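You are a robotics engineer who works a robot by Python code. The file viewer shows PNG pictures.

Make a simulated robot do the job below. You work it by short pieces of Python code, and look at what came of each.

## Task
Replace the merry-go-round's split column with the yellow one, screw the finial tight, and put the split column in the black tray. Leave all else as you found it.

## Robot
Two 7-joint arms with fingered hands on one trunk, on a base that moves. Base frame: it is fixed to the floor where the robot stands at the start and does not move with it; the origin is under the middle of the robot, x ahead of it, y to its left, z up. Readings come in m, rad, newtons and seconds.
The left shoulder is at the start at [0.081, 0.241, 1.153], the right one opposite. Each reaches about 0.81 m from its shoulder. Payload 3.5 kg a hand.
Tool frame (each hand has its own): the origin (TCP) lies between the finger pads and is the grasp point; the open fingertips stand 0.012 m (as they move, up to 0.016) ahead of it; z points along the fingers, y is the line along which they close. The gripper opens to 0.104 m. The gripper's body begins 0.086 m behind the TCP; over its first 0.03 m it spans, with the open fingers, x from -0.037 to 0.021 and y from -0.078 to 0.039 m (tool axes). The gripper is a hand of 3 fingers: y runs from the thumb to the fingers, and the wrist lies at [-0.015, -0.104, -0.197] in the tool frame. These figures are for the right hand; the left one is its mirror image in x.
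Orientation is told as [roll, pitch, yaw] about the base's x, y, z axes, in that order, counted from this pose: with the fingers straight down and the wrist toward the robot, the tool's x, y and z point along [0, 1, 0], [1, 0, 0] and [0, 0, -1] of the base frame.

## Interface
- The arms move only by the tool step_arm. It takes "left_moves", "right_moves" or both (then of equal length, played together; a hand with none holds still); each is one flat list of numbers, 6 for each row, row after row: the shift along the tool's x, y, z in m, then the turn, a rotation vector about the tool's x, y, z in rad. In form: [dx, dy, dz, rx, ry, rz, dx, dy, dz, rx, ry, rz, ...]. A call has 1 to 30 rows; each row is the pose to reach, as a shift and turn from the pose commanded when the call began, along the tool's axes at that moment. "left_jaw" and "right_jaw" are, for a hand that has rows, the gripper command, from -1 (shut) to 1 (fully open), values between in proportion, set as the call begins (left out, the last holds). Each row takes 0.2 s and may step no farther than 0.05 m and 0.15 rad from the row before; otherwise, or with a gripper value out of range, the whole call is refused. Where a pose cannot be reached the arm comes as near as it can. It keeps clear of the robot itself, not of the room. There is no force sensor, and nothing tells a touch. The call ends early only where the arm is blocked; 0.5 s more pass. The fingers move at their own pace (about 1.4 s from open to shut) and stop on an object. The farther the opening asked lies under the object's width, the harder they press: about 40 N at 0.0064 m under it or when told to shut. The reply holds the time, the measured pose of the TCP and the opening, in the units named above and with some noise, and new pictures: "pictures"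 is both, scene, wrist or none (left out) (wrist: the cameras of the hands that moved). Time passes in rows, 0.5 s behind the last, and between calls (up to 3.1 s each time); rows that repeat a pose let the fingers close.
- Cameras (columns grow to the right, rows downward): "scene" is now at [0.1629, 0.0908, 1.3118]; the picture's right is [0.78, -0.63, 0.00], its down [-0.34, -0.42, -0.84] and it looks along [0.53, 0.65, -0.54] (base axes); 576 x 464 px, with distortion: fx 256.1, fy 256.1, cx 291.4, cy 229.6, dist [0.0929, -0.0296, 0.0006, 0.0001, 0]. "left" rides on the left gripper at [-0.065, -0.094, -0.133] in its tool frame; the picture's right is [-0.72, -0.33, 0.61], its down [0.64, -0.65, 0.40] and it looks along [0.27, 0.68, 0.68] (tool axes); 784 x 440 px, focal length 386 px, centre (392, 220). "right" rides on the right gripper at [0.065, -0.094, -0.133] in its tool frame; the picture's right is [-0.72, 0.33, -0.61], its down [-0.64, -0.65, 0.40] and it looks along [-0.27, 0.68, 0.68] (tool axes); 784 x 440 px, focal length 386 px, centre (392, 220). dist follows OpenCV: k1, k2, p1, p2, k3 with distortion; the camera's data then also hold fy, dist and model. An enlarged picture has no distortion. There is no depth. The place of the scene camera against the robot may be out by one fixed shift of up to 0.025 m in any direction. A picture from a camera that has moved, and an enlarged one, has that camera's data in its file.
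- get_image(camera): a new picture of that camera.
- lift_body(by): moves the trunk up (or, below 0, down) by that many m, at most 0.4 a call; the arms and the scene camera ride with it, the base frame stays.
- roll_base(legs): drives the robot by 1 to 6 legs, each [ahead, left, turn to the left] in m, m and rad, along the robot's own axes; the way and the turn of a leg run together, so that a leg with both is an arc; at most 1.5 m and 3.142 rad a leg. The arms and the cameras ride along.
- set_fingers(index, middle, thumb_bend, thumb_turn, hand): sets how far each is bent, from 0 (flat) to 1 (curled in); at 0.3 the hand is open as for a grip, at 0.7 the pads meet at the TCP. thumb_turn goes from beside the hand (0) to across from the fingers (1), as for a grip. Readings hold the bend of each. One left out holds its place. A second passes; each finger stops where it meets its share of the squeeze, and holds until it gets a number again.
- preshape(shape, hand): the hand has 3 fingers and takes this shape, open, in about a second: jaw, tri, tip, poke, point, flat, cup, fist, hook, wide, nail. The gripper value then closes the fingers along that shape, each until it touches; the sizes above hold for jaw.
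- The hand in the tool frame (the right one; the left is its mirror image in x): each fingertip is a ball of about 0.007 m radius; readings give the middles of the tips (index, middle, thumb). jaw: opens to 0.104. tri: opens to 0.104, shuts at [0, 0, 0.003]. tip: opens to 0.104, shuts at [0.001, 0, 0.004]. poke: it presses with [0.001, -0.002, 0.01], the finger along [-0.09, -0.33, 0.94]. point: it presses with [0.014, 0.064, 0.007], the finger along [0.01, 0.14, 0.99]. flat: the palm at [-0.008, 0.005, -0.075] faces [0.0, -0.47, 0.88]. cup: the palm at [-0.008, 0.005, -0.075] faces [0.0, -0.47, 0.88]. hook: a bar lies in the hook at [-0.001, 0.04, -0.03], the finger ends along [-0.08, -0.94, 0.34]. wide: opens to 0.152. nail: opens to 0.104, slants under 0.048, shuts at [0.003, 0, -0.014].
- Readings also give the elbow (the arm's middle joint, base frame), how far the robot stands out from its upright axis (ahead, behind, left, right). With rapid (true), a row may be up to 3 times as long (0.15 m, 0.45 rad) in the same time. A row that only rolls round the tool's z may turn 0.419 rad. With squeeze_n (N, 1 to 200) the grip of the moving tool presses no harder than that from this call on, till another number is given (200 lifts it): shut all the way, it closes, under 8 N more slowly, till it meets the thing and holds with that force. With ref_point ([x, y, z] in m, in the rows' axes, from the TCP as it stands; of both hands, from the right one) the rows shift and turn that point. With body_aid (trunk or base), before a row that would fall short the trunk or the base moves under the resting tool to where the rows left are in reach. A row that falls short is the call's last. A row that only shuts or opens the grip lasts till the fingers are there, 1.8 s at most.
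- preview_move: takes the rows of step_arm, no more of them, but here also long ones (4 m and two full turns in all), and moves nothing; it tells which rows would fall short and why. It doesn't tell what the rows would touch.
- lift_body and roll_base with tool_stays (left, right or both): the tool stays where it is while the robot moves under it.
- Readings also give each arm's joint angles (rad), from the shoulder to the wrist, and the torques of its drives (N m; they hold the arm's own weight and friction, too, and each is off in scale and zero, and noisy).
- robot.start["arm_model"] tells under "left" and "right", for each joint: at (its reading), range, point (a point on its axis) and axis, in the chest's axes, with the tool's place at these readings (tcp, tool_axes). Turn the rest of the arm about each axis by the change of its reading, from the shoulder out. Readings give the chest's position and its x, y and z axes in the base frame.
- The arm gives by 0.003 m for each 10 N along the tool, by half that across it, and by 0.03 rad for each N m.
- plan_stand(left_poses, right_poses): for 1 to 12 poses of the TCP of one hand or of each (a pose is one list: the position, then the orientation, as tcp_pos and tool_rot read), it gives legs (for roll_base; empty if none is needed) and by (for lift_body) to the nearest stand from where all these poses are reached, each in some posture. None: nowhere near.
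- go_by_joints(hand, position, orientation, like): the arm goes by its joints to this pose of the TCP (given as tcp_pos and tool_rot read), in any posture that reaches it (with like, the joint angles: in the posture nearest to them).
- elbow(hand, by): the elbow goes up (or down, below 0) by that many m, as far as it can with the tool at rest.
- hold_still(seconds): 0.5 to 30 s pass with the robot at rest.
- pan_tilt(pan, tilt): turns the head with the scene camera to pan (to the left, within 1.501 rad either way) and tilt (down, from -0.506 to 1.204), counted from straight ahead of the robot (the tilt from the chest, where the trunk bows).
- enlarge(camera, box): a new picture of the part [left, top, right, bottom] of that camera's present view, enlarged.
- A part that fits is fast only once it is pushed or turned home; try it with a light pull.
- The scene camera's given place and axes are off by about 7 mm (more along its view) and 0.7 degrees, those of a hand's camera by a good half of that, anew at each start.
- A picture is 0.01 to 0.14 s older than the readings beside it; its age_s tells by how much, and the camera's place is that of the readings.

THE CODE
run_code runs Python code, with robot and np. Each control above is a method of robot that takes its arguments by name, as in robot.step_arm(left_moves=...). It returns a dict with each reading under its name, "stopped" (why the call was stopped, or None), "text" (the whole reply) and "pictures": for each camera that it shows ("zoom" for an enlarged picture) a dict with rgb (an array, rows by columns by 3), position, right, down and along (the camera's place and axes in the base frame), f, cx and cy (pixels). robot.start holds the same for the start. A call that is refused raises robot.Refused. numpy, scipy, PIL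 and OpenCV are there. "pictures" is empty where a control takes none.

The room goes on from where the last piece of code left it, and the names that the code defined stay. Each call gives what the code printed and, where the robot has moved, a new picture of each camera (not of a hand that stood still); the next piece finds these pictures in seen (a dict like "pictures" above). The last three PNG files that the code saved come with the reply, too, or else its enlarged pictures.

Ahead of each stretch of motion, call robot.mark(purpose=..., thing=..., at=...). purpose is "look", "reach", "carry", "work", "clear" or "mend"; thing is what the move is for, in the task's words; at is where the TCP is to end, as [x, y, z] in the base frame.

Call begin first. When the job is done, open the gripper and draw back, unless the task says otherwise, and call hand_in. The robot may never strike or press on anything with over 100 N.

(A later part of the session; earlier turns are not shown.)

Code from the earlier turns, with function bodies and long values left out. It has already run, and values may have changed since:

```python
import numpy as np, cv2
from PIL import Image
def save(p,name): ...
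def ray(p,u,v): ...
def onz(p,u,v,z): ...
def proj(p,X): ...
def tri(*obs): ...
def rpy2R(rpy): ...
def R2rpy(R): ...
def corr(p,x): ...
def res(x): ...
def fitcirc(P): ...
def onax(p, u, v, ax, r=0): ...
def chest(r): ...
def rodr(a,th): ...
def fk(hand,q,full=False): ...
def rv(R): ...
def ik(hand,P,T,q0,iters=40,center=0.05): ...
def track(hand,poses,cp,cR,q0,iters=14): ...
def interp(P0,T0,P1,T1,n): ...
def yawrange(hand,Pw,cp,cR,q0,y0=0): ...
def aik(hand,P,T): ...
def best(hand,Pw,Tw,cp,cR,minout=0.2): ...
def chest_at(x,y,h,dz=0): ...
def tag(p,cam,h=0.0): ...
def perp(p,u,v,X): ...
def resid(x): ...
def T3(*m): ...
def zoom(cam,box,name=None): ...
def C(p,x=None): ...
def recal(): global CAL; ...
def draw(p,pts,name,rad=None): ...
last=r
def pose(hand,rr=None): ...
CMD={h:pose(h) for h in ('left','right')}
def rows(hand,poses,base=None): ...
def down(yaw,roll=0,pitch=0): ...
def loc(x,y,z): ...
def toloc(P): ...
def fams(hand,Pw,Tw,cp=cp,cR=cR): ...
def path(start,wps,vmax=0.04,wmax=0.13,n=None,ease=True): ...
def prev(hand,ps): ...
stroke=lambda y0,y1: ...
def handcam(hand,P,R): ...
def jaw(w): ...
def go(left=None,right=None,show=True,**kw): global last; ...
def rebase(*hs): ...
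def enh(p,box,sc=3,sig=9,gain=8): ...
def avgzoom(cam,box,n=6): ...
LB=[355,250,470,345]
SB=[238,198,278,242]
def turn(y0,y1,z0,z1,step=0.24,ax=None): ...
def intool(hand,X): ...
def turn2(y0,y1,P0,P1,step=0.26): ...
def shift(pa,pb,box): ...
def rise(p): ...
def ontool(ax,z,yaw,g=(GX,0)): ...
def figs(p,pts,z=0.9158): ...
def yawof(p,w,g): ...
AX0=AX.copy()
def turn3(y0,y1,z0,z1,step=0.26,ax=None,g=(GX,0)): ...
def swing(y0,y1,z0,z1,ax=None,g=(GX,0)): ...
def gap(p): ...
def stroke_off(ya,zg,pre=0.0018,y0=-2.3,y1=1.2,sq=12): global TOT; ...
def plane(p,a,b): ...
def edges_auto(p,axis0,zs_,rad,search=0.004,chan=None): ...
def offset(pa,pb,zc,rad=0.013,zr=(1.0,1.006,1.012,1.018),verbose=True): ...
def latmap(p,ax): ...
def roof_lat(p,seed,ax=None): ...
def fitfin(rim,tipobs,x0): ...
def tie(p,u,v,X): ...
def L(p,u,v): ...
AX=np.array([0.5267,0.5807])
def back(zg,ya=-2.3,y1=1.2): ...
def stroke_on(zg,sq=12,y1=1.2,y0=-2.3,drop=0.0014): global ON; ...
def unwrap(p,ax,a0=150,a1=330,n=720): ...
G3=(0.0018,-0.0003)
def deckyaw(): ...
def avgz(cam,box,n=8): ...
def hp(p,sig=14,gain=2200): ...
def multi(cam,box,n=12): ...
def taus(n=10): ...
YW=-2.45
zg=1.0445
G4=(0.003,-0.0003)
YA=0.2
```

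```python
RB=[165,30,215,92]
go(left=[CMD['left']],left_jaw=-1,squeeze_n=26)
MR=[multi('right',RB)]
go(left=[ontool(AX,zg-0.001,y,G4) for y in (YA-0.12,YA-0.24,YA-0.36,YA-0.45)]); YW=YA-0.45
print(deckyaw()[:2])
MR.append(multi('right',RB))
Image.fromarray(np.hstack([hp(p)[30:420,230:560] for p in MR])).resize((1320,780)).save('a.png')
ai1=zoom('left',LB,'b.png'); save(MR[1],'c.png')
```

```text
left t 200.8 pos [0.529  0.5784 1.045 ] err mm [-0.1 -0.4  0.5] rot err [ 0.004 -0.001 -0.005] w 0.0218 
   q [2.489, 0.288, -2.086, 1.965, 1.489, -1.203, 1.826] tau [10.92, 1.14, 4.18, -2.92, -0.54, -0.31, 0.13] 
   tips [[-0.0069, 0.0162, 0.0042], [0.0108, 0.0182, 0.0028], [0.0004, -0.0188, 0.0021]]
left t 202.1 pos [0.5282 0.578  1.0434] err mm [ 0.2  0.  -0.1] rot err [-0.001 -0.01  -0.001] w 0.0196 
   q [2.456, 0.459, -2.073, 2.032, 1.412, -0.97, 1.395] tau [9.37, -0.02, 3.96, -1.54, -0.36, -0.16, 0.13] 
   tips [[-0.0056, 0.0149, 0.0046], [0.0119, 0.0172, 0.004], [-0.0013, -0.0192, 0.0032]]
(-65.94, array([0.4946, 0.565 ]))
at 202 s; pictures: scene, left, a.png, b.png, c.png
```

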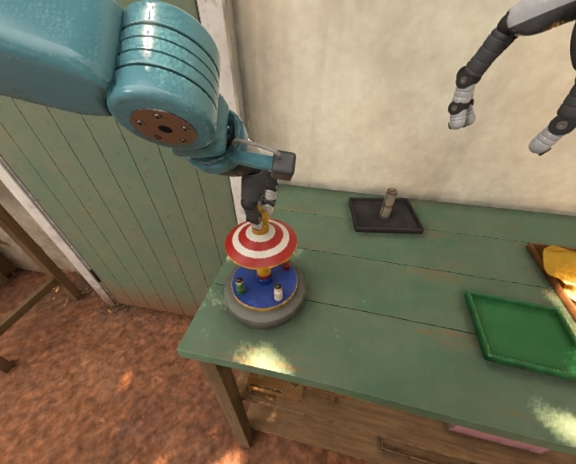

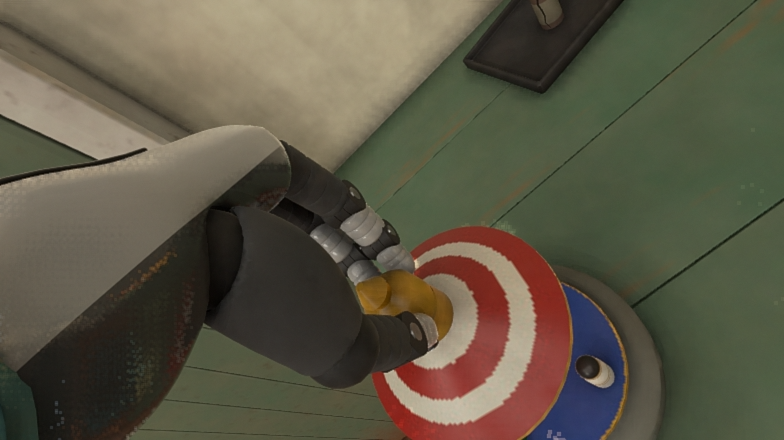

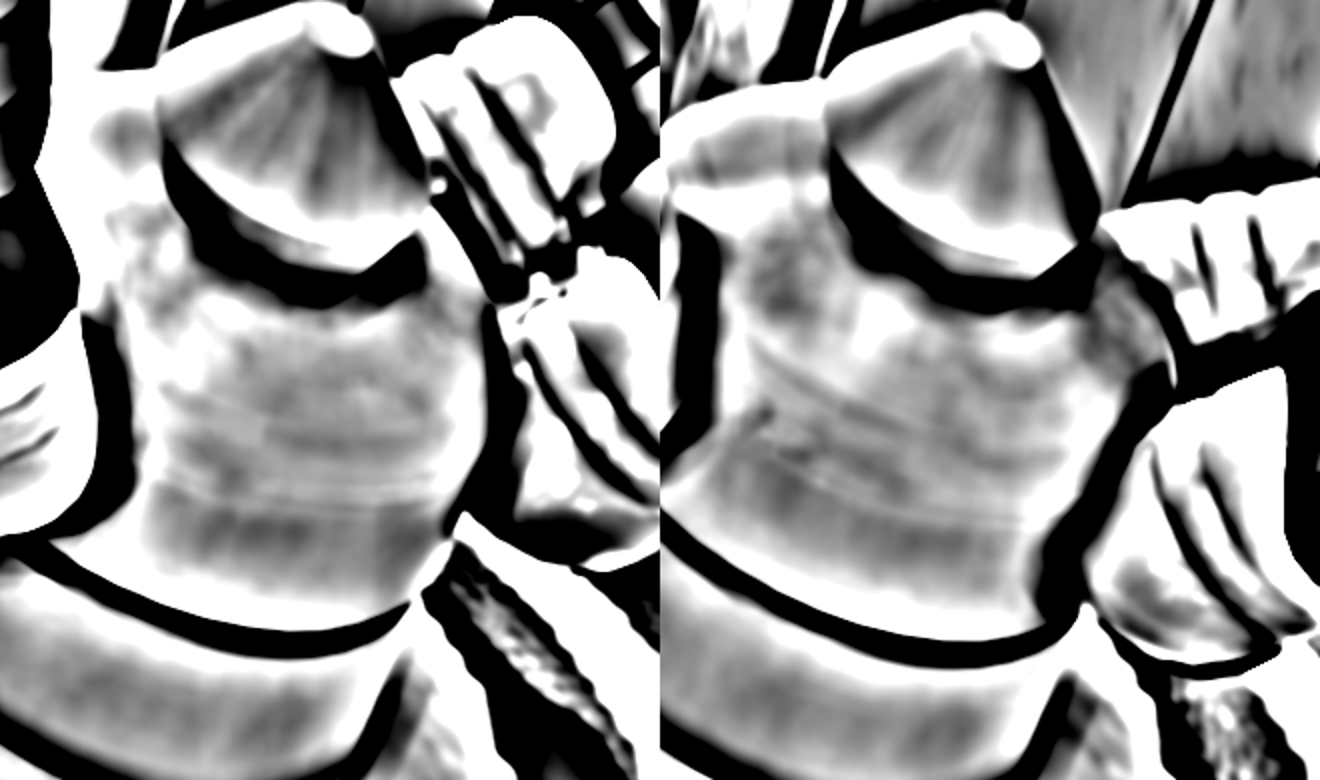

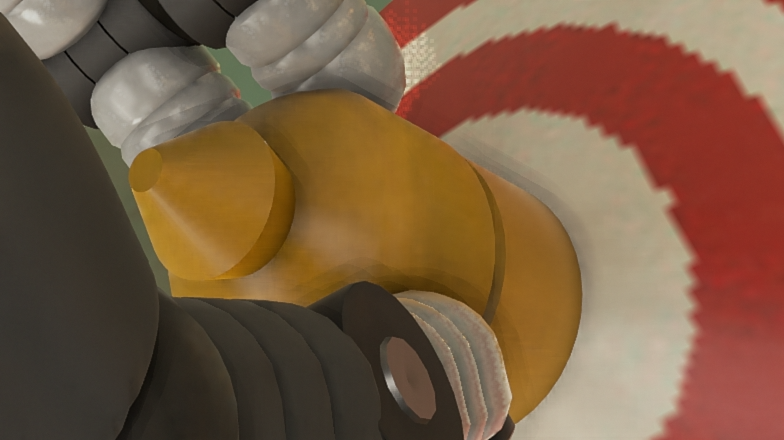

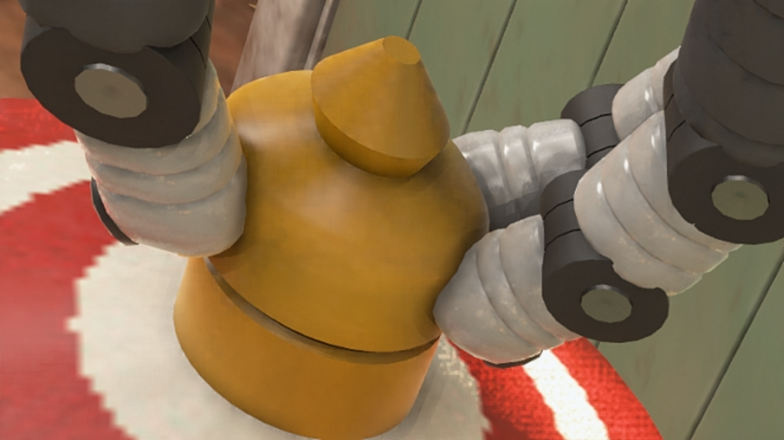

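```python
def lag():
    t=np.array(last['left_fingertips']); return round(1000*((t[0,0]+t[1,0])/2-0.0023-t[2,0]),1)
y00=deckyaw()[0]
for k in range(3):
    go(left=[ontool(AX,zg-0.0012,YW-d,G4) for d in (0.13,0.26,0.35)]); YW-=0.35
    dy=deckyaw(); print('yaw',round(YW,2),'lag',lag(),'deck',dy[:2])
    if abs(dy[0]-y00)>1.0 or lag()>5 or abs(last['left_joint torques'][6]-0.1)>0.2: break
aj1=zoom('left',LB,'a.png'); aj2=zoom('scene',SB,'b.png'); aj3=zoom('right',RB,'c.png')
```

```text
left t 203.2 pos [0.5287 0.5762 1.0434] err mm [ 1.7 -1.5  0.1] rot err [ 0.005 -0.004  0.001] w 0.019 
   q [2.398, 0.564, -2.044, 2.005, 1.518, -0.812, 0.915] tau [9.98, 0.3, 3.89, -1.62, -0.31, -0.24, -0.08] 
   tips [[-0.0039, 0.0146, 0.0034], [0.0105, 0.0167, 0.0031], [-0.0018, -0.0184, 0.0017]]
yaw -0.6 lag 2.8 deck (-65.9, array([0.4943, 0.5652]))
left t 204.3 pos [0.5254 0.5757 1.0427] err mm [-0.6 -2.1 -0.6] rot err [-0.003 -0.002 -0.003] w 0.019 
   q [2.292, 0.634, -1.955, 1.911, 1.796, -0.766, 0.291] tau [10.48, 0.4, 4.28, -3.1, -0.84, 0.11, -0.19] 
   tips [[-0.0046, 0.014, 0.0037], [0.0105, 0.0167, 0.0031], [-0.0013, -0.0176, 0.0022]]
yaw -0.95 lag 2.0 deck (-65.83, array([0.4939, 0.5655]))
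at 204 s; pictures: scene, left, a.png, b.png, c.png
```

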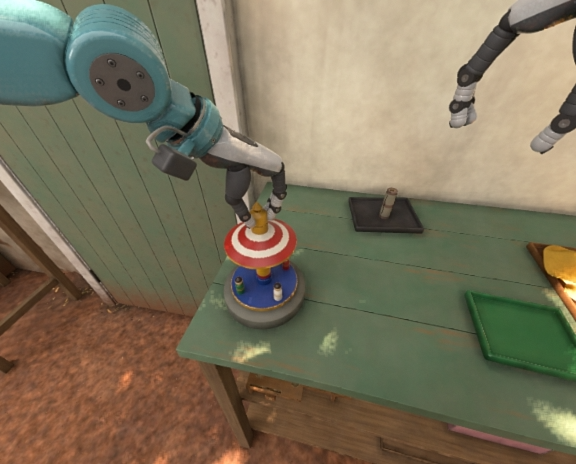

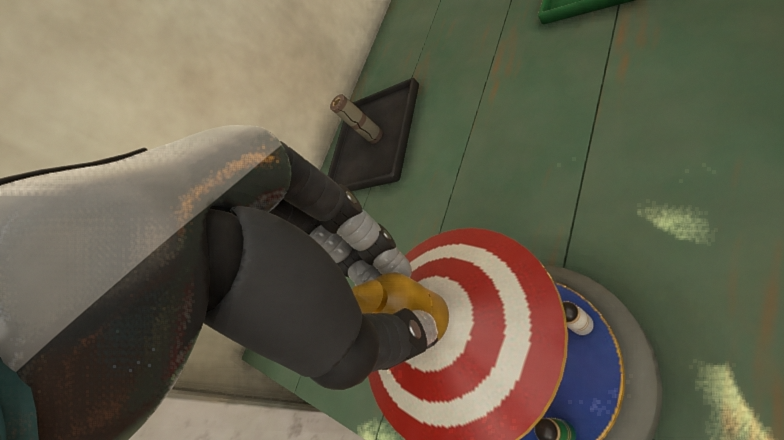

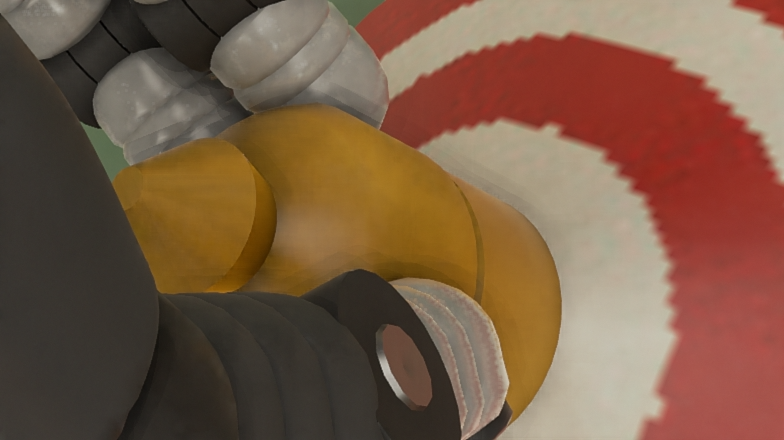

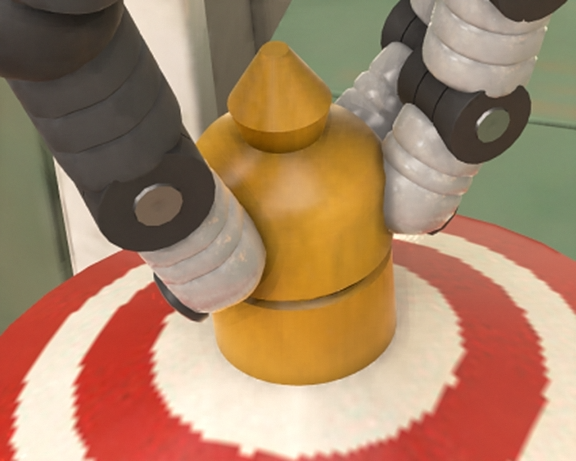

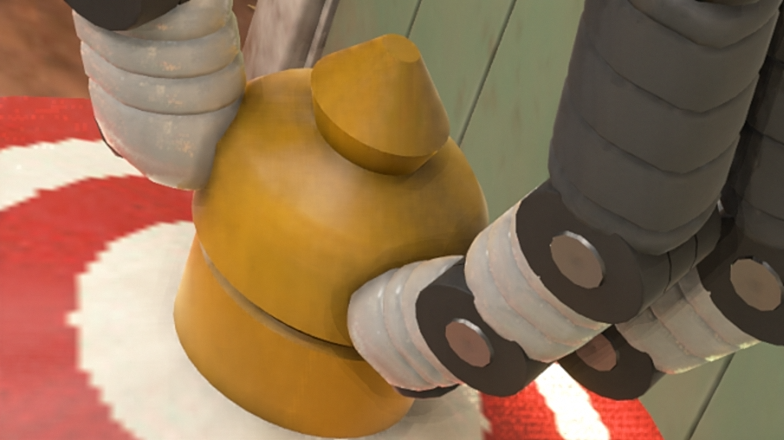

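```python
free=[([1.693,0.232,-0.909,1.119,1.92,-1.983,-1.185],[0.4,0.1,0.15]),([1.651,0.333,-1.079,1.229,1.965,-1.775,-1.176],[0.41,0.11,0.12]),([1.843,0.403,-1.419,1.251,2.227,-1.602,-1.267],[0.41,0.12,0.17]),([2.297,0.124,-1.923,1.669,1.646,-1.735,2.334],[-0.42,-0.48,0.16]),([1.873,0.386,-1.477,1.225,2.271,-1.583,-1.285],[0.57,0.09,0.05]),([2.374,1.042,-1.691,1.681,2.016,-1.307,-0.103],[-0.02,0.59,0.12]),([2.398,0.016,-1.986,1.445,1.859,-1.822,2.391],[-0.43,-0.5,0.11]),([2.377,0.002,-2.058,1.511,1.868,-1.73,2.464],[-0.39,-0.6,0.05]),([2.491,0.288,-2.086,1.965,1.491,-1.203,1.829],[-0.52,-0.31,0.12]),([0.457,1.471,0.688,2.33,1.731,-1.871,0.733],[-0.38,0.38,0.11]),([2.405,-0.005,-2.082,1.518,1.892,-1.7,2.452],[-0.54,-0.44,0.04]),([2.389,-0.007,-2.079,1.517,1.883,-1.705,2.459],[-0.55,-0.47,0.17]),([2.36,0.017,-1.998,1.496,1.838,-1.785,2.447],[-0.5,-0.51,0.1])]
def wax(q):
    P,T,pts,axs=fk('left',q,True); return (T.T@axs[4:].T).T, T.T@(P-pts[5])
Am=[];bm=[]
for q,t in free:
    a,_=wax(q)
    for j in range(3): Am.append(np.r_[a[j,:2],np.eye(3)[j]]); bm.append(t[j])
co,*_=np.linalg.lstsq(np.array(Am),np.array(bm),rcond=None); print(co,np.std(np.array(Am)@co-bm))
def wrench(q,t):
    a,r_=wax(q); res_=np.array(t[-3:])-a[:,:2]@co[:2]-co[2:]; M=np.linalg.solve(a,res_)
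    return 'M_wrist(tool)',M.round(2),'torque about z (CW+)',round(float(M@r_/r_[2]),2)
for nm,q,t in [('first CCW .35',[1.625,0.471,-1.084,1.457,1.909,-1.557,-0.817],[0.38,0.68,0.04]),('end 1',[2.218,0.159,-1.817,1.681,1.567,-1.84,2.337],[-0.21,-0.96,0.05]),('on 2',[1.892,0.358,-1.51,1.187,2.313,-1.628,-1.393],[1.05,-0.64,0.17]),('on 6',[1.897,0.368,-1.531,1.203,2.316,-1.611,-1.396],[0.35,0.54,-0.01]),
 ('-1.3',[2.089,0.656,-1.758,1.759,2.016,-0.92,-0.291],[0.56,0.82,0.13]),('-1.7',[1.953,0.578,-1.606,1.548,2.197,-1.175,-0.801],[0.77,0.48,0.13]),('-2.1',[1.909,0.438,-1.552,1.309,2.3,-1.464,-1.216],[1.22,-0.84,0.26]),('-2.45',[1.895,0.293,-1.532,1.098,2.314,-1.714,-1.546],[0.86,-2.15,0.42]),
 ('grip',[2.489,0.288,-2.086,1.965,1.489,-1.203,1.826],[-0.54,-0.31,0.13]),('-.25',[2.456,0.459,-2.073,2.032,1.412,-0.97,1.395],[-0.36,-0.16,0.13]),('-.6',[2.398,0.564,-2.044,2.005,1.518,-0.812,0.915],[-0.31,-0.24,-0.08]),('-.95',[2.292,0.634,-1.955,1.911,1.796,-0.766,0.291],[-0.84,0.11,-0.19])]:
    print(nm,wrench(q,t))
print(wax(q))
```

```text
[-0.579  -0.0151 -0.0747 -0.0739  0.104 ] 0.05432752085976564
first CCW .35 ('M_wrist(tool)', array([-0.27,  0.24, -0.09]), 'torque about z (CW+)', 0.06)
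end 1 ('M_wrist(tool)', array([-0.15,  0.47, -0.28]), 'torque about z (CW+)', -0.02)
on 2 ('M_wrist(tool)', array([-0.43, -0.63,  0.4 ]), 'torque about z (CW+)', 0.1)
on 6 ('M_wrist(tool)', array([ 0.06,  0.51, -0.23]), 'torque about z (CW+)', 0.04)
-1.3 ('M_wrist(tool)', array([-0.5 , -0.39,  0.27]), 'torque about z (CW+)', 0.1)
-1.7 ('M_wrist(tool)', array([-0.46, -0.19,  0.12]), 'torque about z (CW+)', 0.06)
-2.1 ('M_wrist(tool)', array([-0.36, -1.01,  0.58]), 'torque about z (CW+)', 0.07)
-2.45 ('M_wrist(tool)', array([-0.36, -1.85,  1.01]), 'torque about z (CW+)', 0.06)
grip ('M_wrist(tool)', array([ 0.03,  0.08, -0.08]), 'torque about z (CW+)', -0.04)
-.25 ('M_wrist(tool)', array([ 0.24,  0.12, -0.11]), 'torque about z (CW+)', -0.07)
-.6 ('M_wrist(tool)', array([0.56, 0.3 , 0.01]), 'torque about z (CW+)', 0.13)
-.95 ('M_wrist(tool)', array([ 0.17,  0.76, -0.19]), 'torque about z (CW+)', 0.2)
(array([[ 0.199 , -0.9641, -0.1759],
       [-0.958 , -0.2292,  0.1726],
       [ 0.    , -0.6018, -0.7987]]), array([-0.0151,  0.1045,  0.1973]))
at 204 s; pictures: none, as the robot has not moved
```

```python
def wr(): return wrench(last['left_joint angles'],last['left_joint torques'])
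go(left=[ontool(AX,zg-0.0014,YW-d,G4) for d in (0.13,0.26,0.35)]); YW-=0.35
dy=deckyaw(); print('yaw',round(YW,2),'lag',lag(),'deck',dy[:2],wr())
ak1=zoom('left',LB,'a.png'); ak2=zoom('scene',SB,'b.png'); ak3=zoom('right',RB,'c.png')
```

```text
left t 205.3 pos [0.5233 0.5748 1.0431] err mm [-1.7 -3.4  0. ] rot err [-0.004 -0.005 -0.   ] w 0.0187 
   q [2.155, 0.649, -1.815, 1.778, 2.063, -0.885, -0.284] tau [12.33, 0.08, 4.77, -2.89, -0.85, 0.76, -0.27] 
   tips [[-0.0046, 0.014, 0.0026], [0.0105, 0.0167, 0.0031], [-0.0013, -0.0176, 0.0022]]
yaw -1.3 lag 2.0 deck (-65.84, array([0.4942, 0.5654])) ('M_wrist(tool)', array([-0.03,  0.96, -0.24]), 'torque about z (CW+)', 0.27)
at 205 s; pictures: scene, left, a.png, b.png, c.png
```

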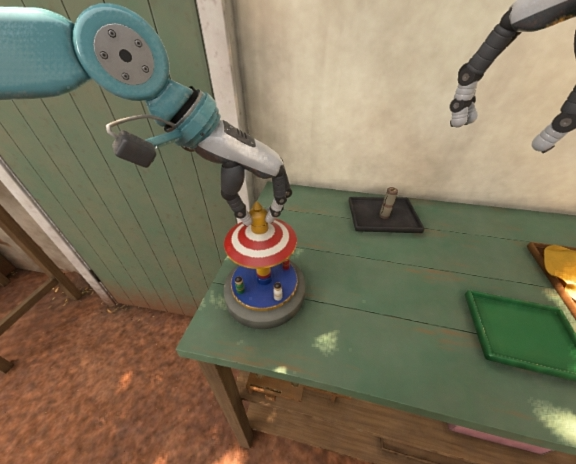

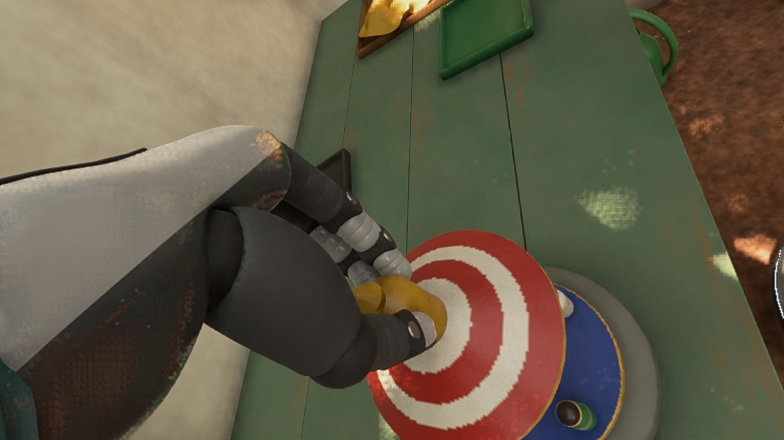

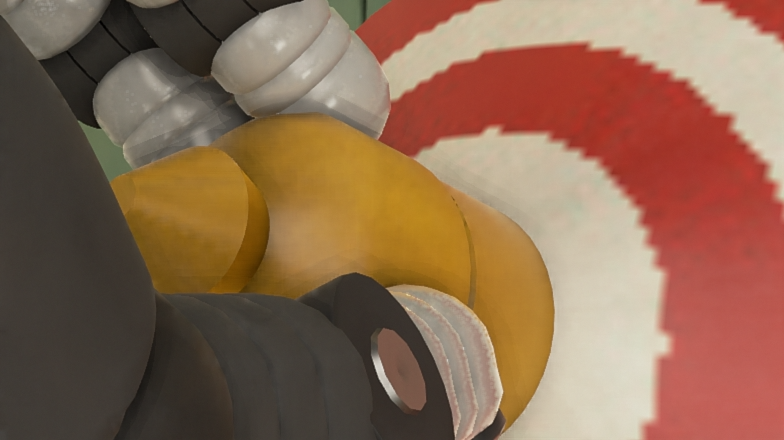

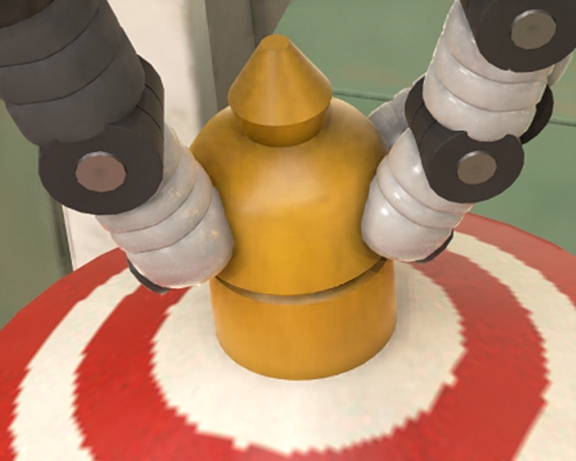

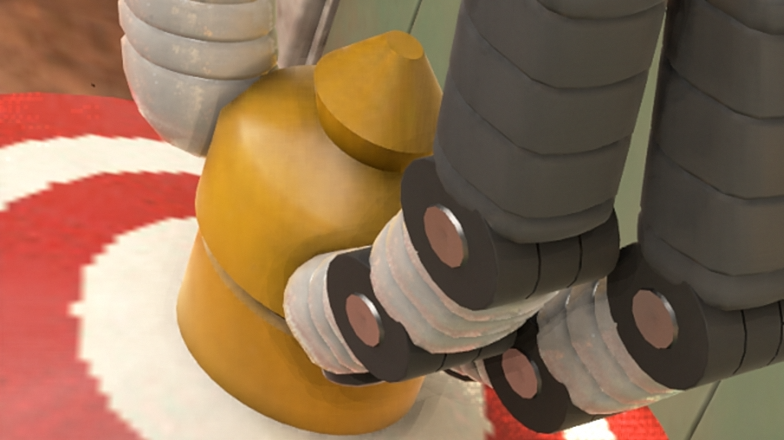

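```python
G5=(0.0008,-0.0006)
go(left=[ontool(AX,zg-0.0014,YW-d,G5) for d in (0.1,0.2)]); YW-=0.2
print('lag',lag(),wr())
go(left=[ontool(AX,zg-0.0016,YW-d,G5) for d in (0.0,0.1,0.2,0.3)],squeeze_n=40); YW-=0.3
dy=deckyaw(); print('yaw',round(YW,2),'lag',lag(),'deck',dy[:2],wr())
al1=zoom('left',LB,'a.png'); al2=zoom('scene',SB,'b.png'); al3=zoom('right',[40,30,250,240],'c.png')
```

```text
left t 206.1 pos [0.5234 0.5794 1.0414] err mm [-3.1 -0.3 -1.7] rot err [-0.002 -0.002  0.005] w 0.0188 
   q [2.07, 0.625, -1.726, 1.67, 2.161, -1.014, -0.56] tau [11.97, -2.1, 6.04, -2.39, -0.39, 1.82, -0.3] 
   tips [[-0.0039, 0.0123, 0.003], [0.0113, 0.0157, 0.0027], [0.0003, -0.0196, 0.0026]]
lag 1.1 ('M_wrist(tool)', array([-0.96,  1.14, -0.34]), 'torque about z (CW+)', 0.34)
left t 207.4 pos [0.5256 0.577  1.0435] err mm [-0.6 -2.8  0.6] rot err [-0.002 -0.001 -0.005] w 0.0053 
   q [1.965, 0.541, -1.632, 1.489, 2.264, -1.225, -0.929] tau [13.11, 0.62, 4.56, -1.5, -0.66, 0.81, -0.07] 
   tips [[-0.0033, -0.0112, -0.0079], [0.0091, 0.01, 0.0034], [-0.0003, 0.0161, -0.0113]]
yaw -1.8 lag 0.9 deck (-59.71, array([0.4949, 0.5678])) ('M_wrist(tool)', array([ 0.5 ,  0.95, -0.49]), 'torque about z (CW+)', -0.02)
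at 207 s; pictures: scene, left, a.png, b.png, c.png
```

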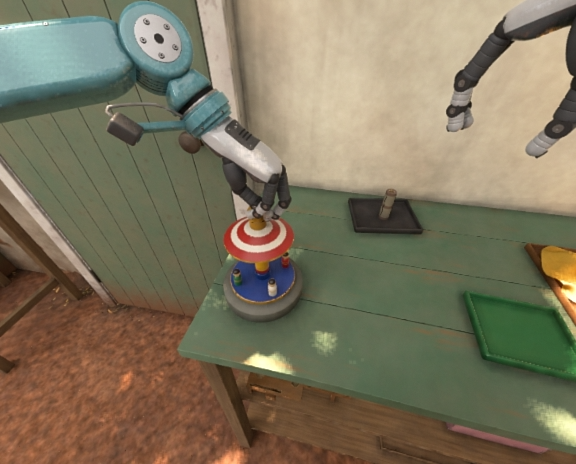

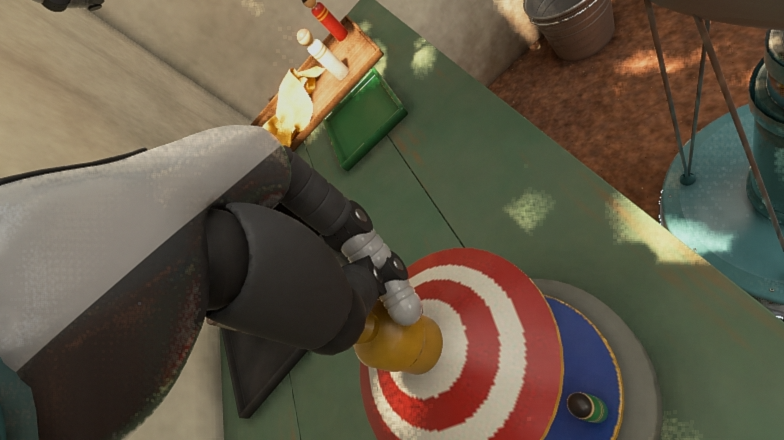

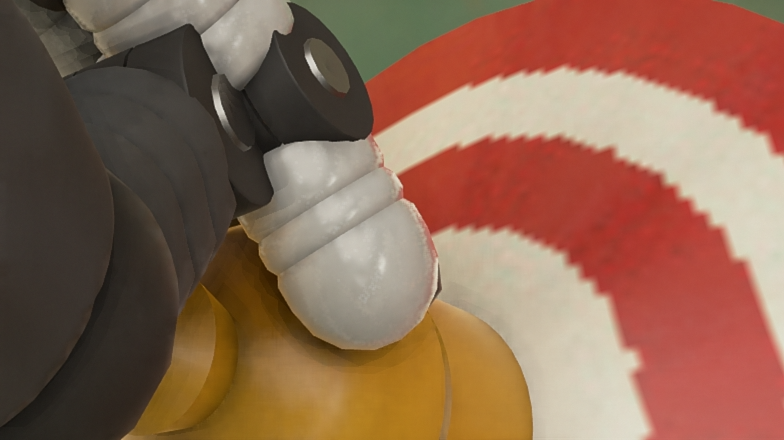

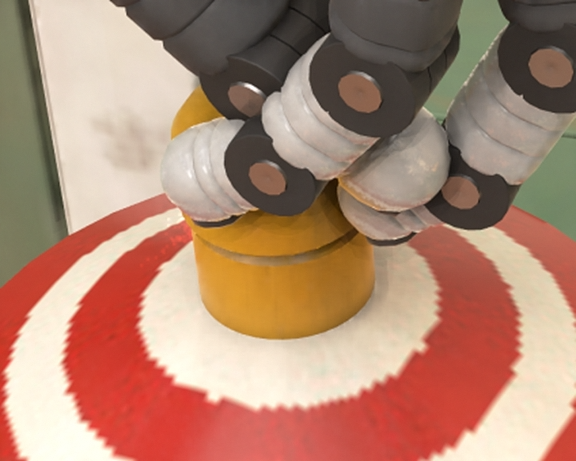

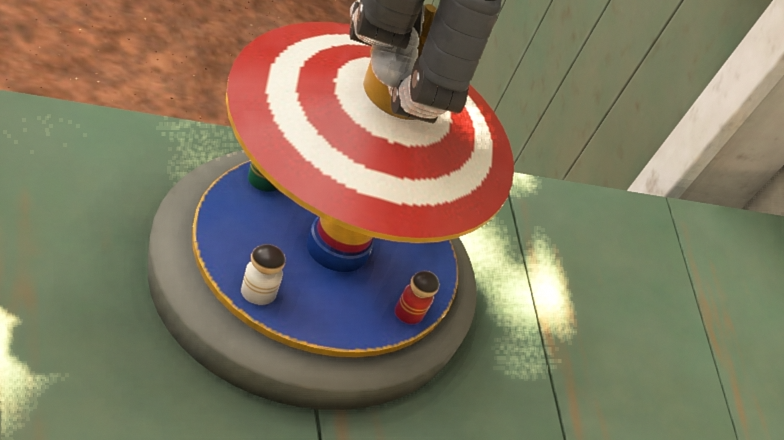

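```python
am1=zoom('scene',[205,170,315,330],'a.png'); am2=zoom('left',[330,220,680,440],'b.png'); am3=zoom('right',[40,10,260,240],'c.png')
for p,nm in ((am1,'scene'),(am3,'right')):
    o,lat=edges_auto(p,AX+[0.003,0.012],np.arange(0.905,0.93,0.004),0.013,0.008); print(nm,lat,(o[:,1]*1000).round(1),(o[:,2]*1000).round(1))
```

```text
scene [ 0.7067 -0.7076  0.    ] [ 3.8  3.7  3.7  3.8  3.8 -3.   2.1] [24.8 25.4 25.8 26.  26.  29.2 37. ]
right [0.9992 0.041  0.    ] [-0.8 -6.   5.1 -1.9 -0.2 -0.4 -5.5] [39.6 28.4 21.  15.  12.  11.6 28.6]
at 207 s; pictures: a.png, b.png, c.png
```

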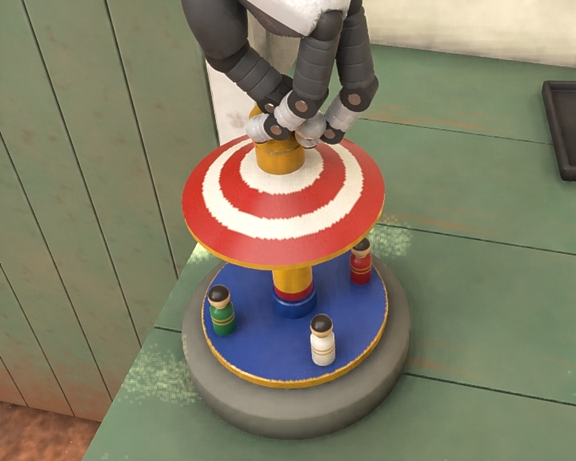

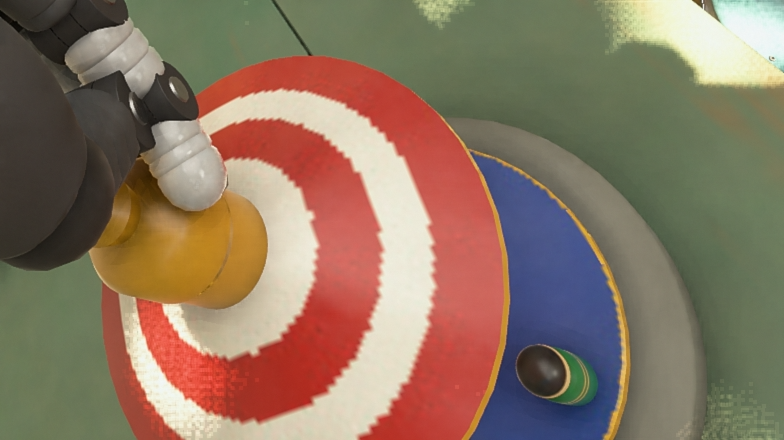

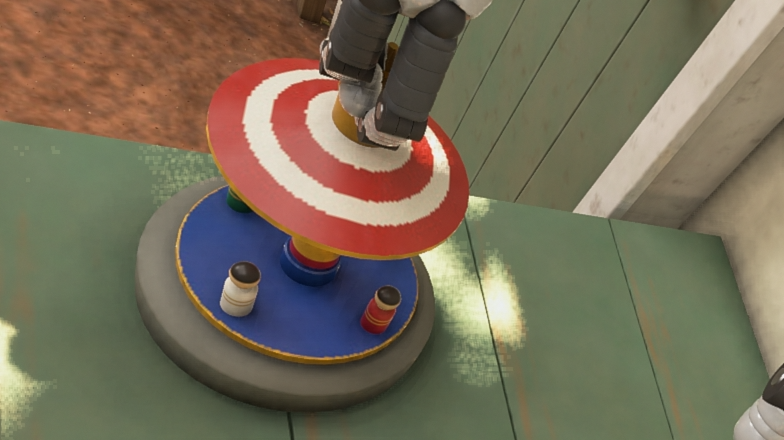

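```python
W_,e1_=T3((am1,321,325),(am3,244,276)); G_,e2_=T3((am1,220,297),(am2,545,371)); R_,e3_=T3((am1,362,247),(am3,388,298))
print('white',W_,e1_,'green',G_,e2_,'red',R_,e3_)
ctr=(G_+R_)/2; print('centre',ctr,'shift from start',ctr[:2]-AX0,'yaw',np.degrees(np.arctan2(*(W_-G_)[:2][::-1])),'(start -68.2)')
A_=[];b_=[]
for p,seed in ((am1,(283,255)),(am3,(350,235))):
    c,rad,lat,m=roof_lat(p,seed,ctr[:2]); print(c,rad); A_.append(lat[:2]); b_.append(c)
print('roof centre',ctr[:2]+np.linalg.solve(A_,b_)); print('in tool',intool('left',np.r_[ctr[:2],1.04]))
```

```text
white [0.51   0.547  0.9158] [0.0016, 0.0016] green [0.492  0.6163 0.9143] [0.0004, 0.0004] red [0.5778 0.5652 0.9164] [0.0006, 0.0006]
centre [0.5349 0.5908 0.9153] shift from start [0.0105 0.006 ] yaw -75.44229913040245 (start -68.2)
-0.0010451373769369851 0.06029770623783136
-0.036295920745294516 0.0942308463497777
roof centre [0.4994 0.5578]
in tool [ 0.0137 -0.0094  0.0035]
at 207 s; pictures: none, as the robot has not moved
```

```python
AX=ctr[:2].copy()
robot.mark(purpose='mend',thing='finial',at=[float(AX[0]),float(AX[1]),1.0445])
P0,Rr=CMD['left']
go(left=[(P0+Rr@np.array([-0.008,0.001,-0.001]),Rr),(P0+Rr@np.array([-0.016,0.001,-0.003]),Rr)])
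P1=CMD['left'][0]; YA=-1.1
ps=[(P1,Rr)]*3+[ontool(AX,1.047,YW+0.1,(0.029,-0.004)),ontool(AX,1.047,YW+0.22,(0.026,-0.001)),ontool(AX,1.047,YW+0.35,(0.018,0)),ontool(AX,1.046,YW+0.48,(0.009,0)),ontool(AX,1.045,YW+0.6,(0.003,0)),ontool(AX,1.0445,YA,(0.001,-0.0004))]
go(left=ps,left_jaw=jaw(0.06))
an1=zoom('left',LB,'a.png'); an2=zoom('scene',[235,192,277,238],'b.png'); an3=zoom('scene',[205,170,315,330],'c.png')
```

```text
left t 208.3 pos [0.5122 0.5714 1.0446] err mm [ 0.5 -1.6 -1.3] rot err [-0.001 -0.003 -0.005] w 0.0 
   q [1.976, 0.578, -1.627, 1.569, 2.253, -1.204, -0.885] tau [13.2, 1.17, 5.8, -1.89, -0.37, 0.25, 0.06] 
   tips [[-0.0048, -0.01, -0.0024], [0.0113, 0.0003, 0.0002], [0.001, 0.02, -0.0096]]
left t 211.6 pos [0.5353 0.5894 1.0445] err mm [ 0.5 -0.3  0. ] rot err [-0.004 -0.003 -0.001] w 0.0594 
   q [2.192, 0.644, -1.874, 1.792, 1.932, -0.824, -0.028] tau [11.87, -1.3, 5.85, -1.46, 0.1, 0.45, 0.06] 
   tips [[-0.0054, 0.0373, 0.0044], [0.0115, 0.0367, 0.0038], [-0.0001, -0.038, 0.0029]]
at 212 s; pictures: scene, left, a.png, b.png, c.png
```

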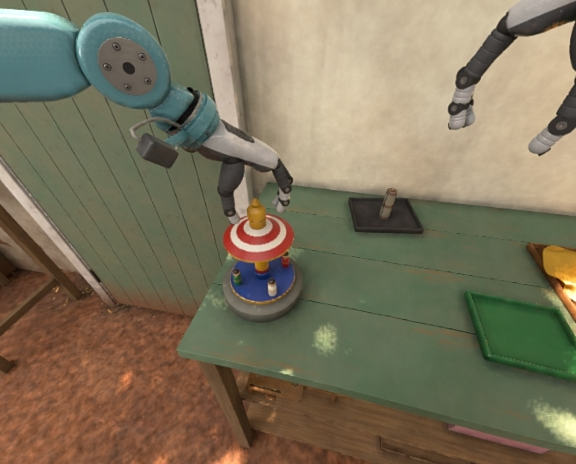

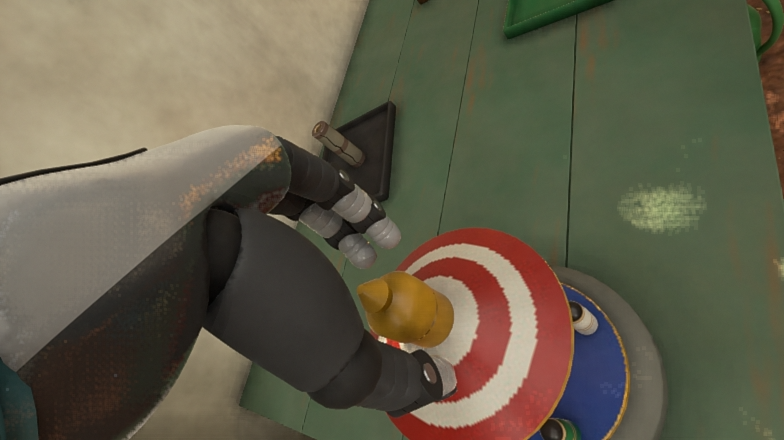

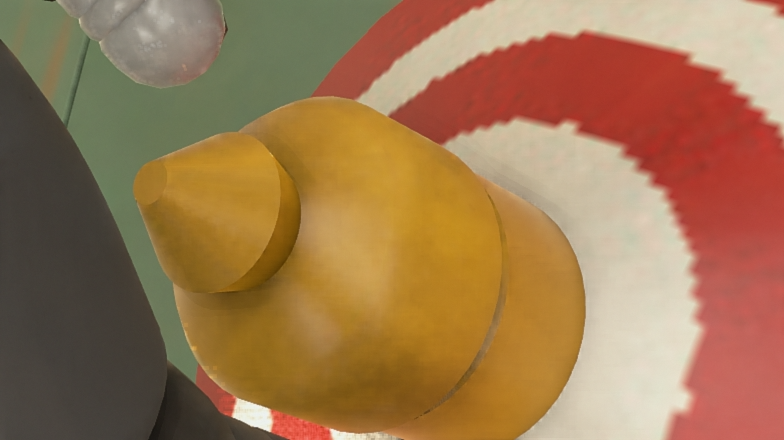

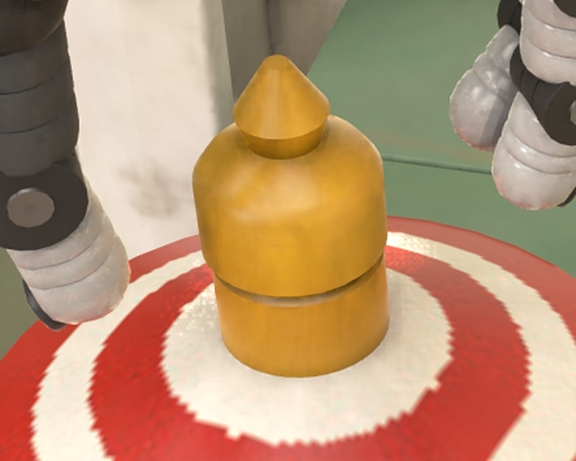

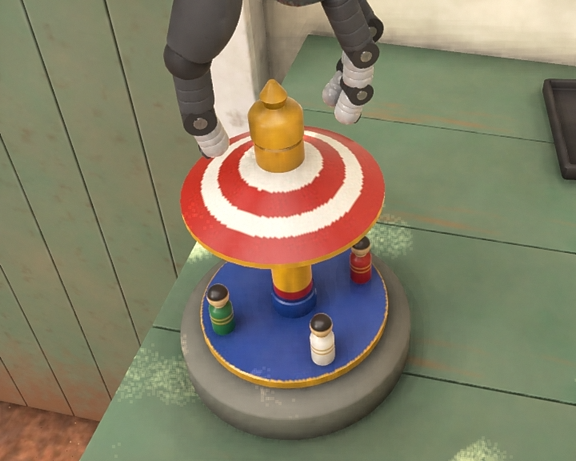

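```python
X,e=T3((an1,151,183),(an2,277,60)); print(X,e,intool('left',X))
P0,Rr=CMD['left']; sh=Rr@np.array([0.002,-0.002,0]); print(sh)
G6=(0.001,-0.0004); AX=AX+sh[:2]
def dk():
    p=zoom('scene',[205,170,315,330]); q=C(p); lab=cv2.cvtColor(p['rgb'],cv2.COLOR_RGB2LAB).astype(int); out=[]
    m=(lab[...,0]<75)&(np.abs(lab[...,2]-128)<14)&(np.abs(lab[...,1]-128)<12); yy,xx=np.nonzero(m)
    for u0,v0 in ((219,294),(321,323)):
        k=(xx-u0)**2+(yy-v0)**2<22**2; out.append(onz(q,xx[k].mean(),yy[k].mean(),0.919)[:2])
    d=out[1]-out[0]; return round(float(np.degrees(np.arctan2(d[1],d[0]))),1),((out[0]+out[1])/2).round(4)
print(dk())
go(left=[ontool(AX,1.0445,YA,G6)]*6,left_jaw=-1,squeeze_n=20)
print(wr())
go(left=[ontool(AX,1.0432,YA-d,G6) for d in (0.08,0.18,0.28)]); YW=YA-0.28
print('lag',lag(),wr(),dk())
ao1=zoom('left',LB,'a.png'); ao2=zoom('scene',[235,192,277,238],'b.png'); ao3=zoom('scene',[205,170,315,330],'c.png')
```

```text
[0.533  0.5903 1.068 ] [0.0, 0.0] [-0.0003 -0.0024 -0.0235]
[-0.0008  0.0027  0.    ]
(-74.0, array([0.5009, 0.5825]))
left t 213.3 pos [0.5342 0.5919 1.0444] err mm [ 0.2 -0.5 -0.1] rot err [-0.002 -0.001 -0.   ] w 0.0226 
   q [2.19, 0.649, -1.869, 1.789, 1.939, -0.834, -0.042] tau [11.83, -0.28, 5.32, -0.86, -0.01, 0.24, 0.13] 
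   tips [[-0.0057, 0.0192, 0.0055], [0.0112, 0.0195, 0.0037], [-0.0004, -0.0201, 0.003]]
('M_wrist(tool)', array([ 0.26, -0.04,  0.01]), 'torque about z (CW+)', -0.03)
left t 214.4 pos [0.5353 0.5909 1.0435] err mm [ 1.6 -1.6  0.3] rot err [ 0.002 -0.002  0.004] w 0.0196 
   q [2.08, 0.627, -1.765, 1.656, 2.114, -0.963, -0.463] tau [12.0, -1.08, 4.5, -0.2, 0.02, -0.13, 0.07] 
   tips [[-0.0057, 0.0172, 0.0036], [0.012, 0.0166, 0.0038], [-0.0039, -0.0176, 0.0026]]
lag 4.8 ('M_wrist(tool)', array([ 0.57, -0.08,  0.12]), 'torque about z (CW+)', 0.03) (-73.9, array([0.5009, 0.5822]))
at 214 s; pictures: scene, left, a.png, b.png, c.png
```

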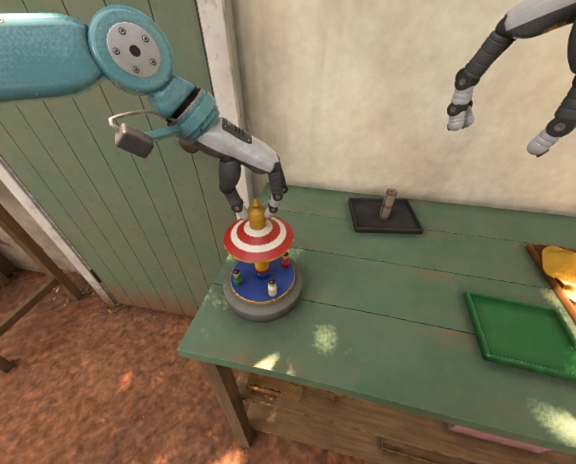

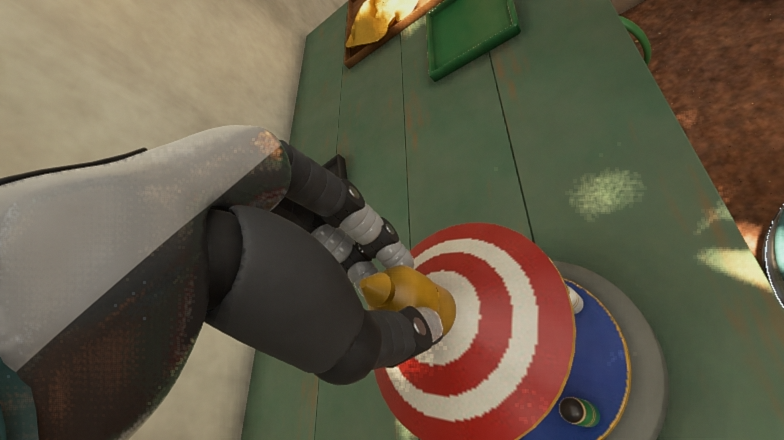

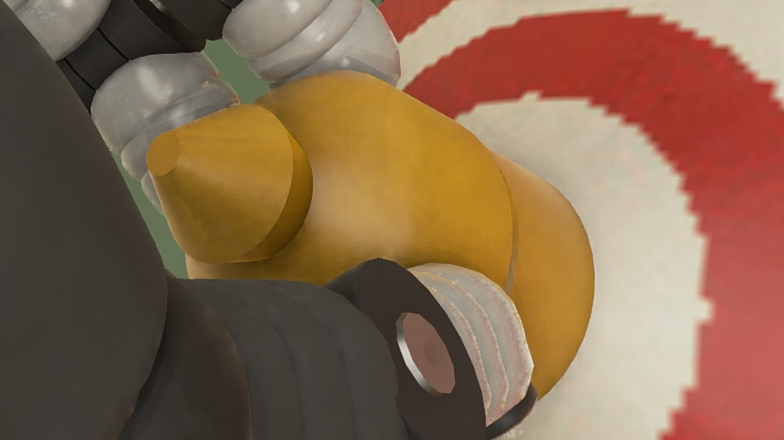

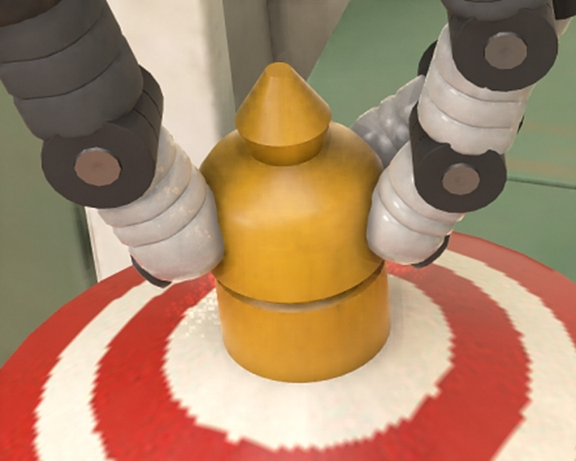

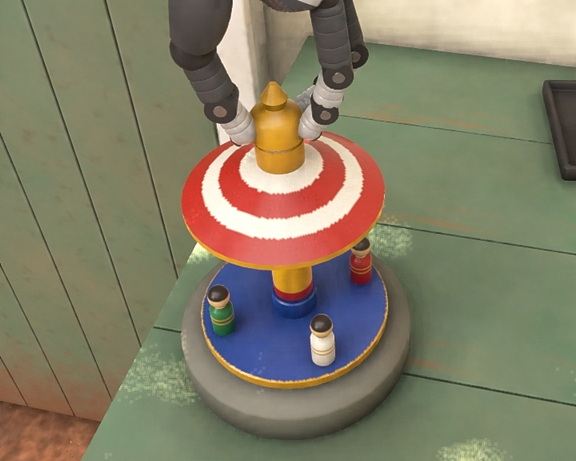

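```python
G6=(0.0,-0.0004); y00=dk()[0]
for k in range(2):
    go(left=[ontool(AX,1.0428,YW-d,G6) for d in (0.1,0.2,0.28)]); YW-=0.28
    w_=wr(); d_=dk(); print('yaw',round(YW,2),'lag',lag(),w_,d_)
    if w_[3]>0.17 or abs(d_[0]-y00)>1.5 or abs(w_[1][1])>1.0: break
ap1=zoom('left',LB,'a.png'); ap2=zoom('scene',[235,192,277,238],'b.png'); ap3=zoom('scene',[205,170,315,330],'c.png')
```

```text
left t 215.4 pos [0.5327 0.59   1.0436] err mm [-1.6 -3.1  0.8] rot err [-0.001  0.     0.006] w 0.0196 
   q [1.984, 0.569, -1.656, 1.503, 2.225, -1.157, -0.808] tau [12.4, -0.24, 5.21, -1.72, -0.44, 0.6, -0.25] 
   tips [[-0.0062, 0.0148, 0.0044], [0.012, 0.0166, 0.0038], [-0.0034, -0.0167, 0.0013]]
yaw -1.66 lag 4.0 ('M_wrist(tool)', array([ 0.29,  0.75, -0.11]), 'torque about z (CW+)', 0.26) (-74.1, array([0.5011, 0.5823]))
at 215 s; pictures: scene, left, a.png, b.png, c.png
```

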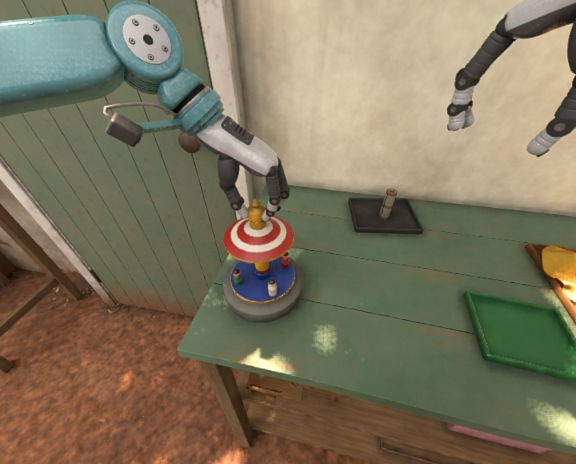

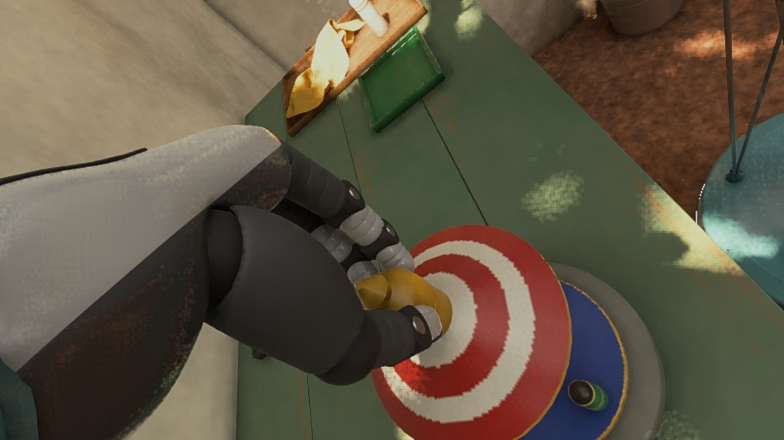

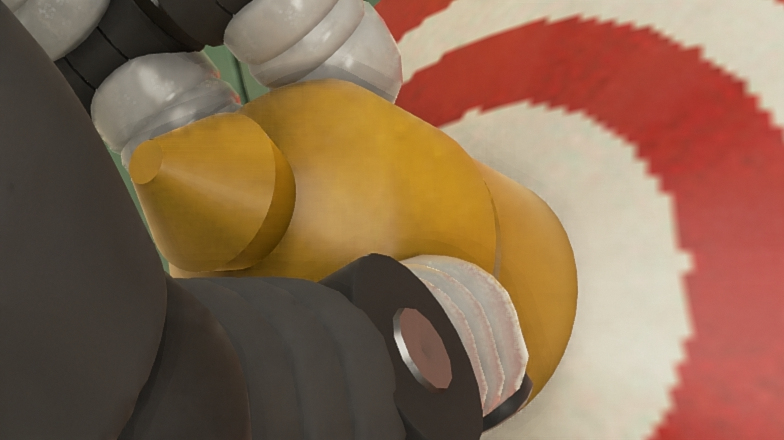

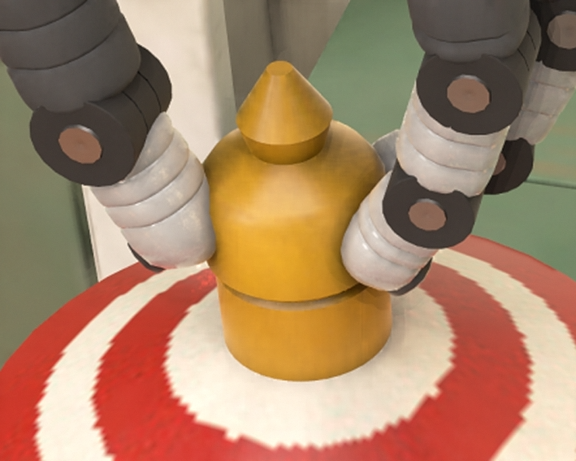

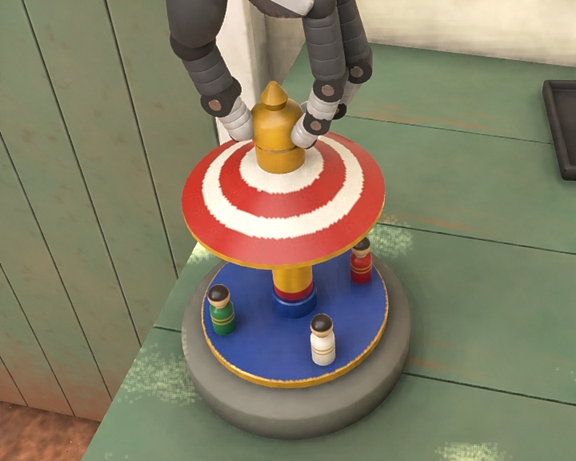

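```python
P0,Rr=CMD['left']; END=loc(0.42,0.27,1.16)
ps=[(P0+[0,0,0.001],Rr),(P0+[0,0,0.004],Rr)]
ps+=path(ps[-1],[(P0+[0,0,0.05],Rr),(loc(0.48,0.16,1.14),down(-1.3)),(END,down(-0.85))],vmax=0.036)
t=prev('left',ps); print(t)
if t.startswith('every'):
    robot.mark(purpose='clear',thing='finial',at=[float(a) for a in END])
    rr=go(left=ps,left_jaw=1)
    aq1=zoom('scene',[205,180,315,330],'a.png'); aq2=zoom('left',[430,20,660,260],'b.png'); aq3=zoom('scene',[335,160,435,245],'c.png'); print(dk())
```

```text
every row is in reach
left t 218.0 pos [0.3512 0.7065 1.1591] err mm [ 1.6  0.3 -0.9] rot err [ 0.003  0.002 -0.001] w 0.1008 
   q [2.466, 1.251, -1.691, 1.972, 2.051, -1.351, -0.042] tau [6.76, -5.63, 5.12, -1.81, -0.08, 0.64, 0.16] 
   tips [[-0.0055, 0.0579, 0.0027], [0.0112, 0.0586, 0.0036], [0.0001, -0.0599, 0.0008]]
(-74.0, array([0.501 , 0.5823]))
at 218 s; pictures: scene, left, a.png, b.png, c.png
```

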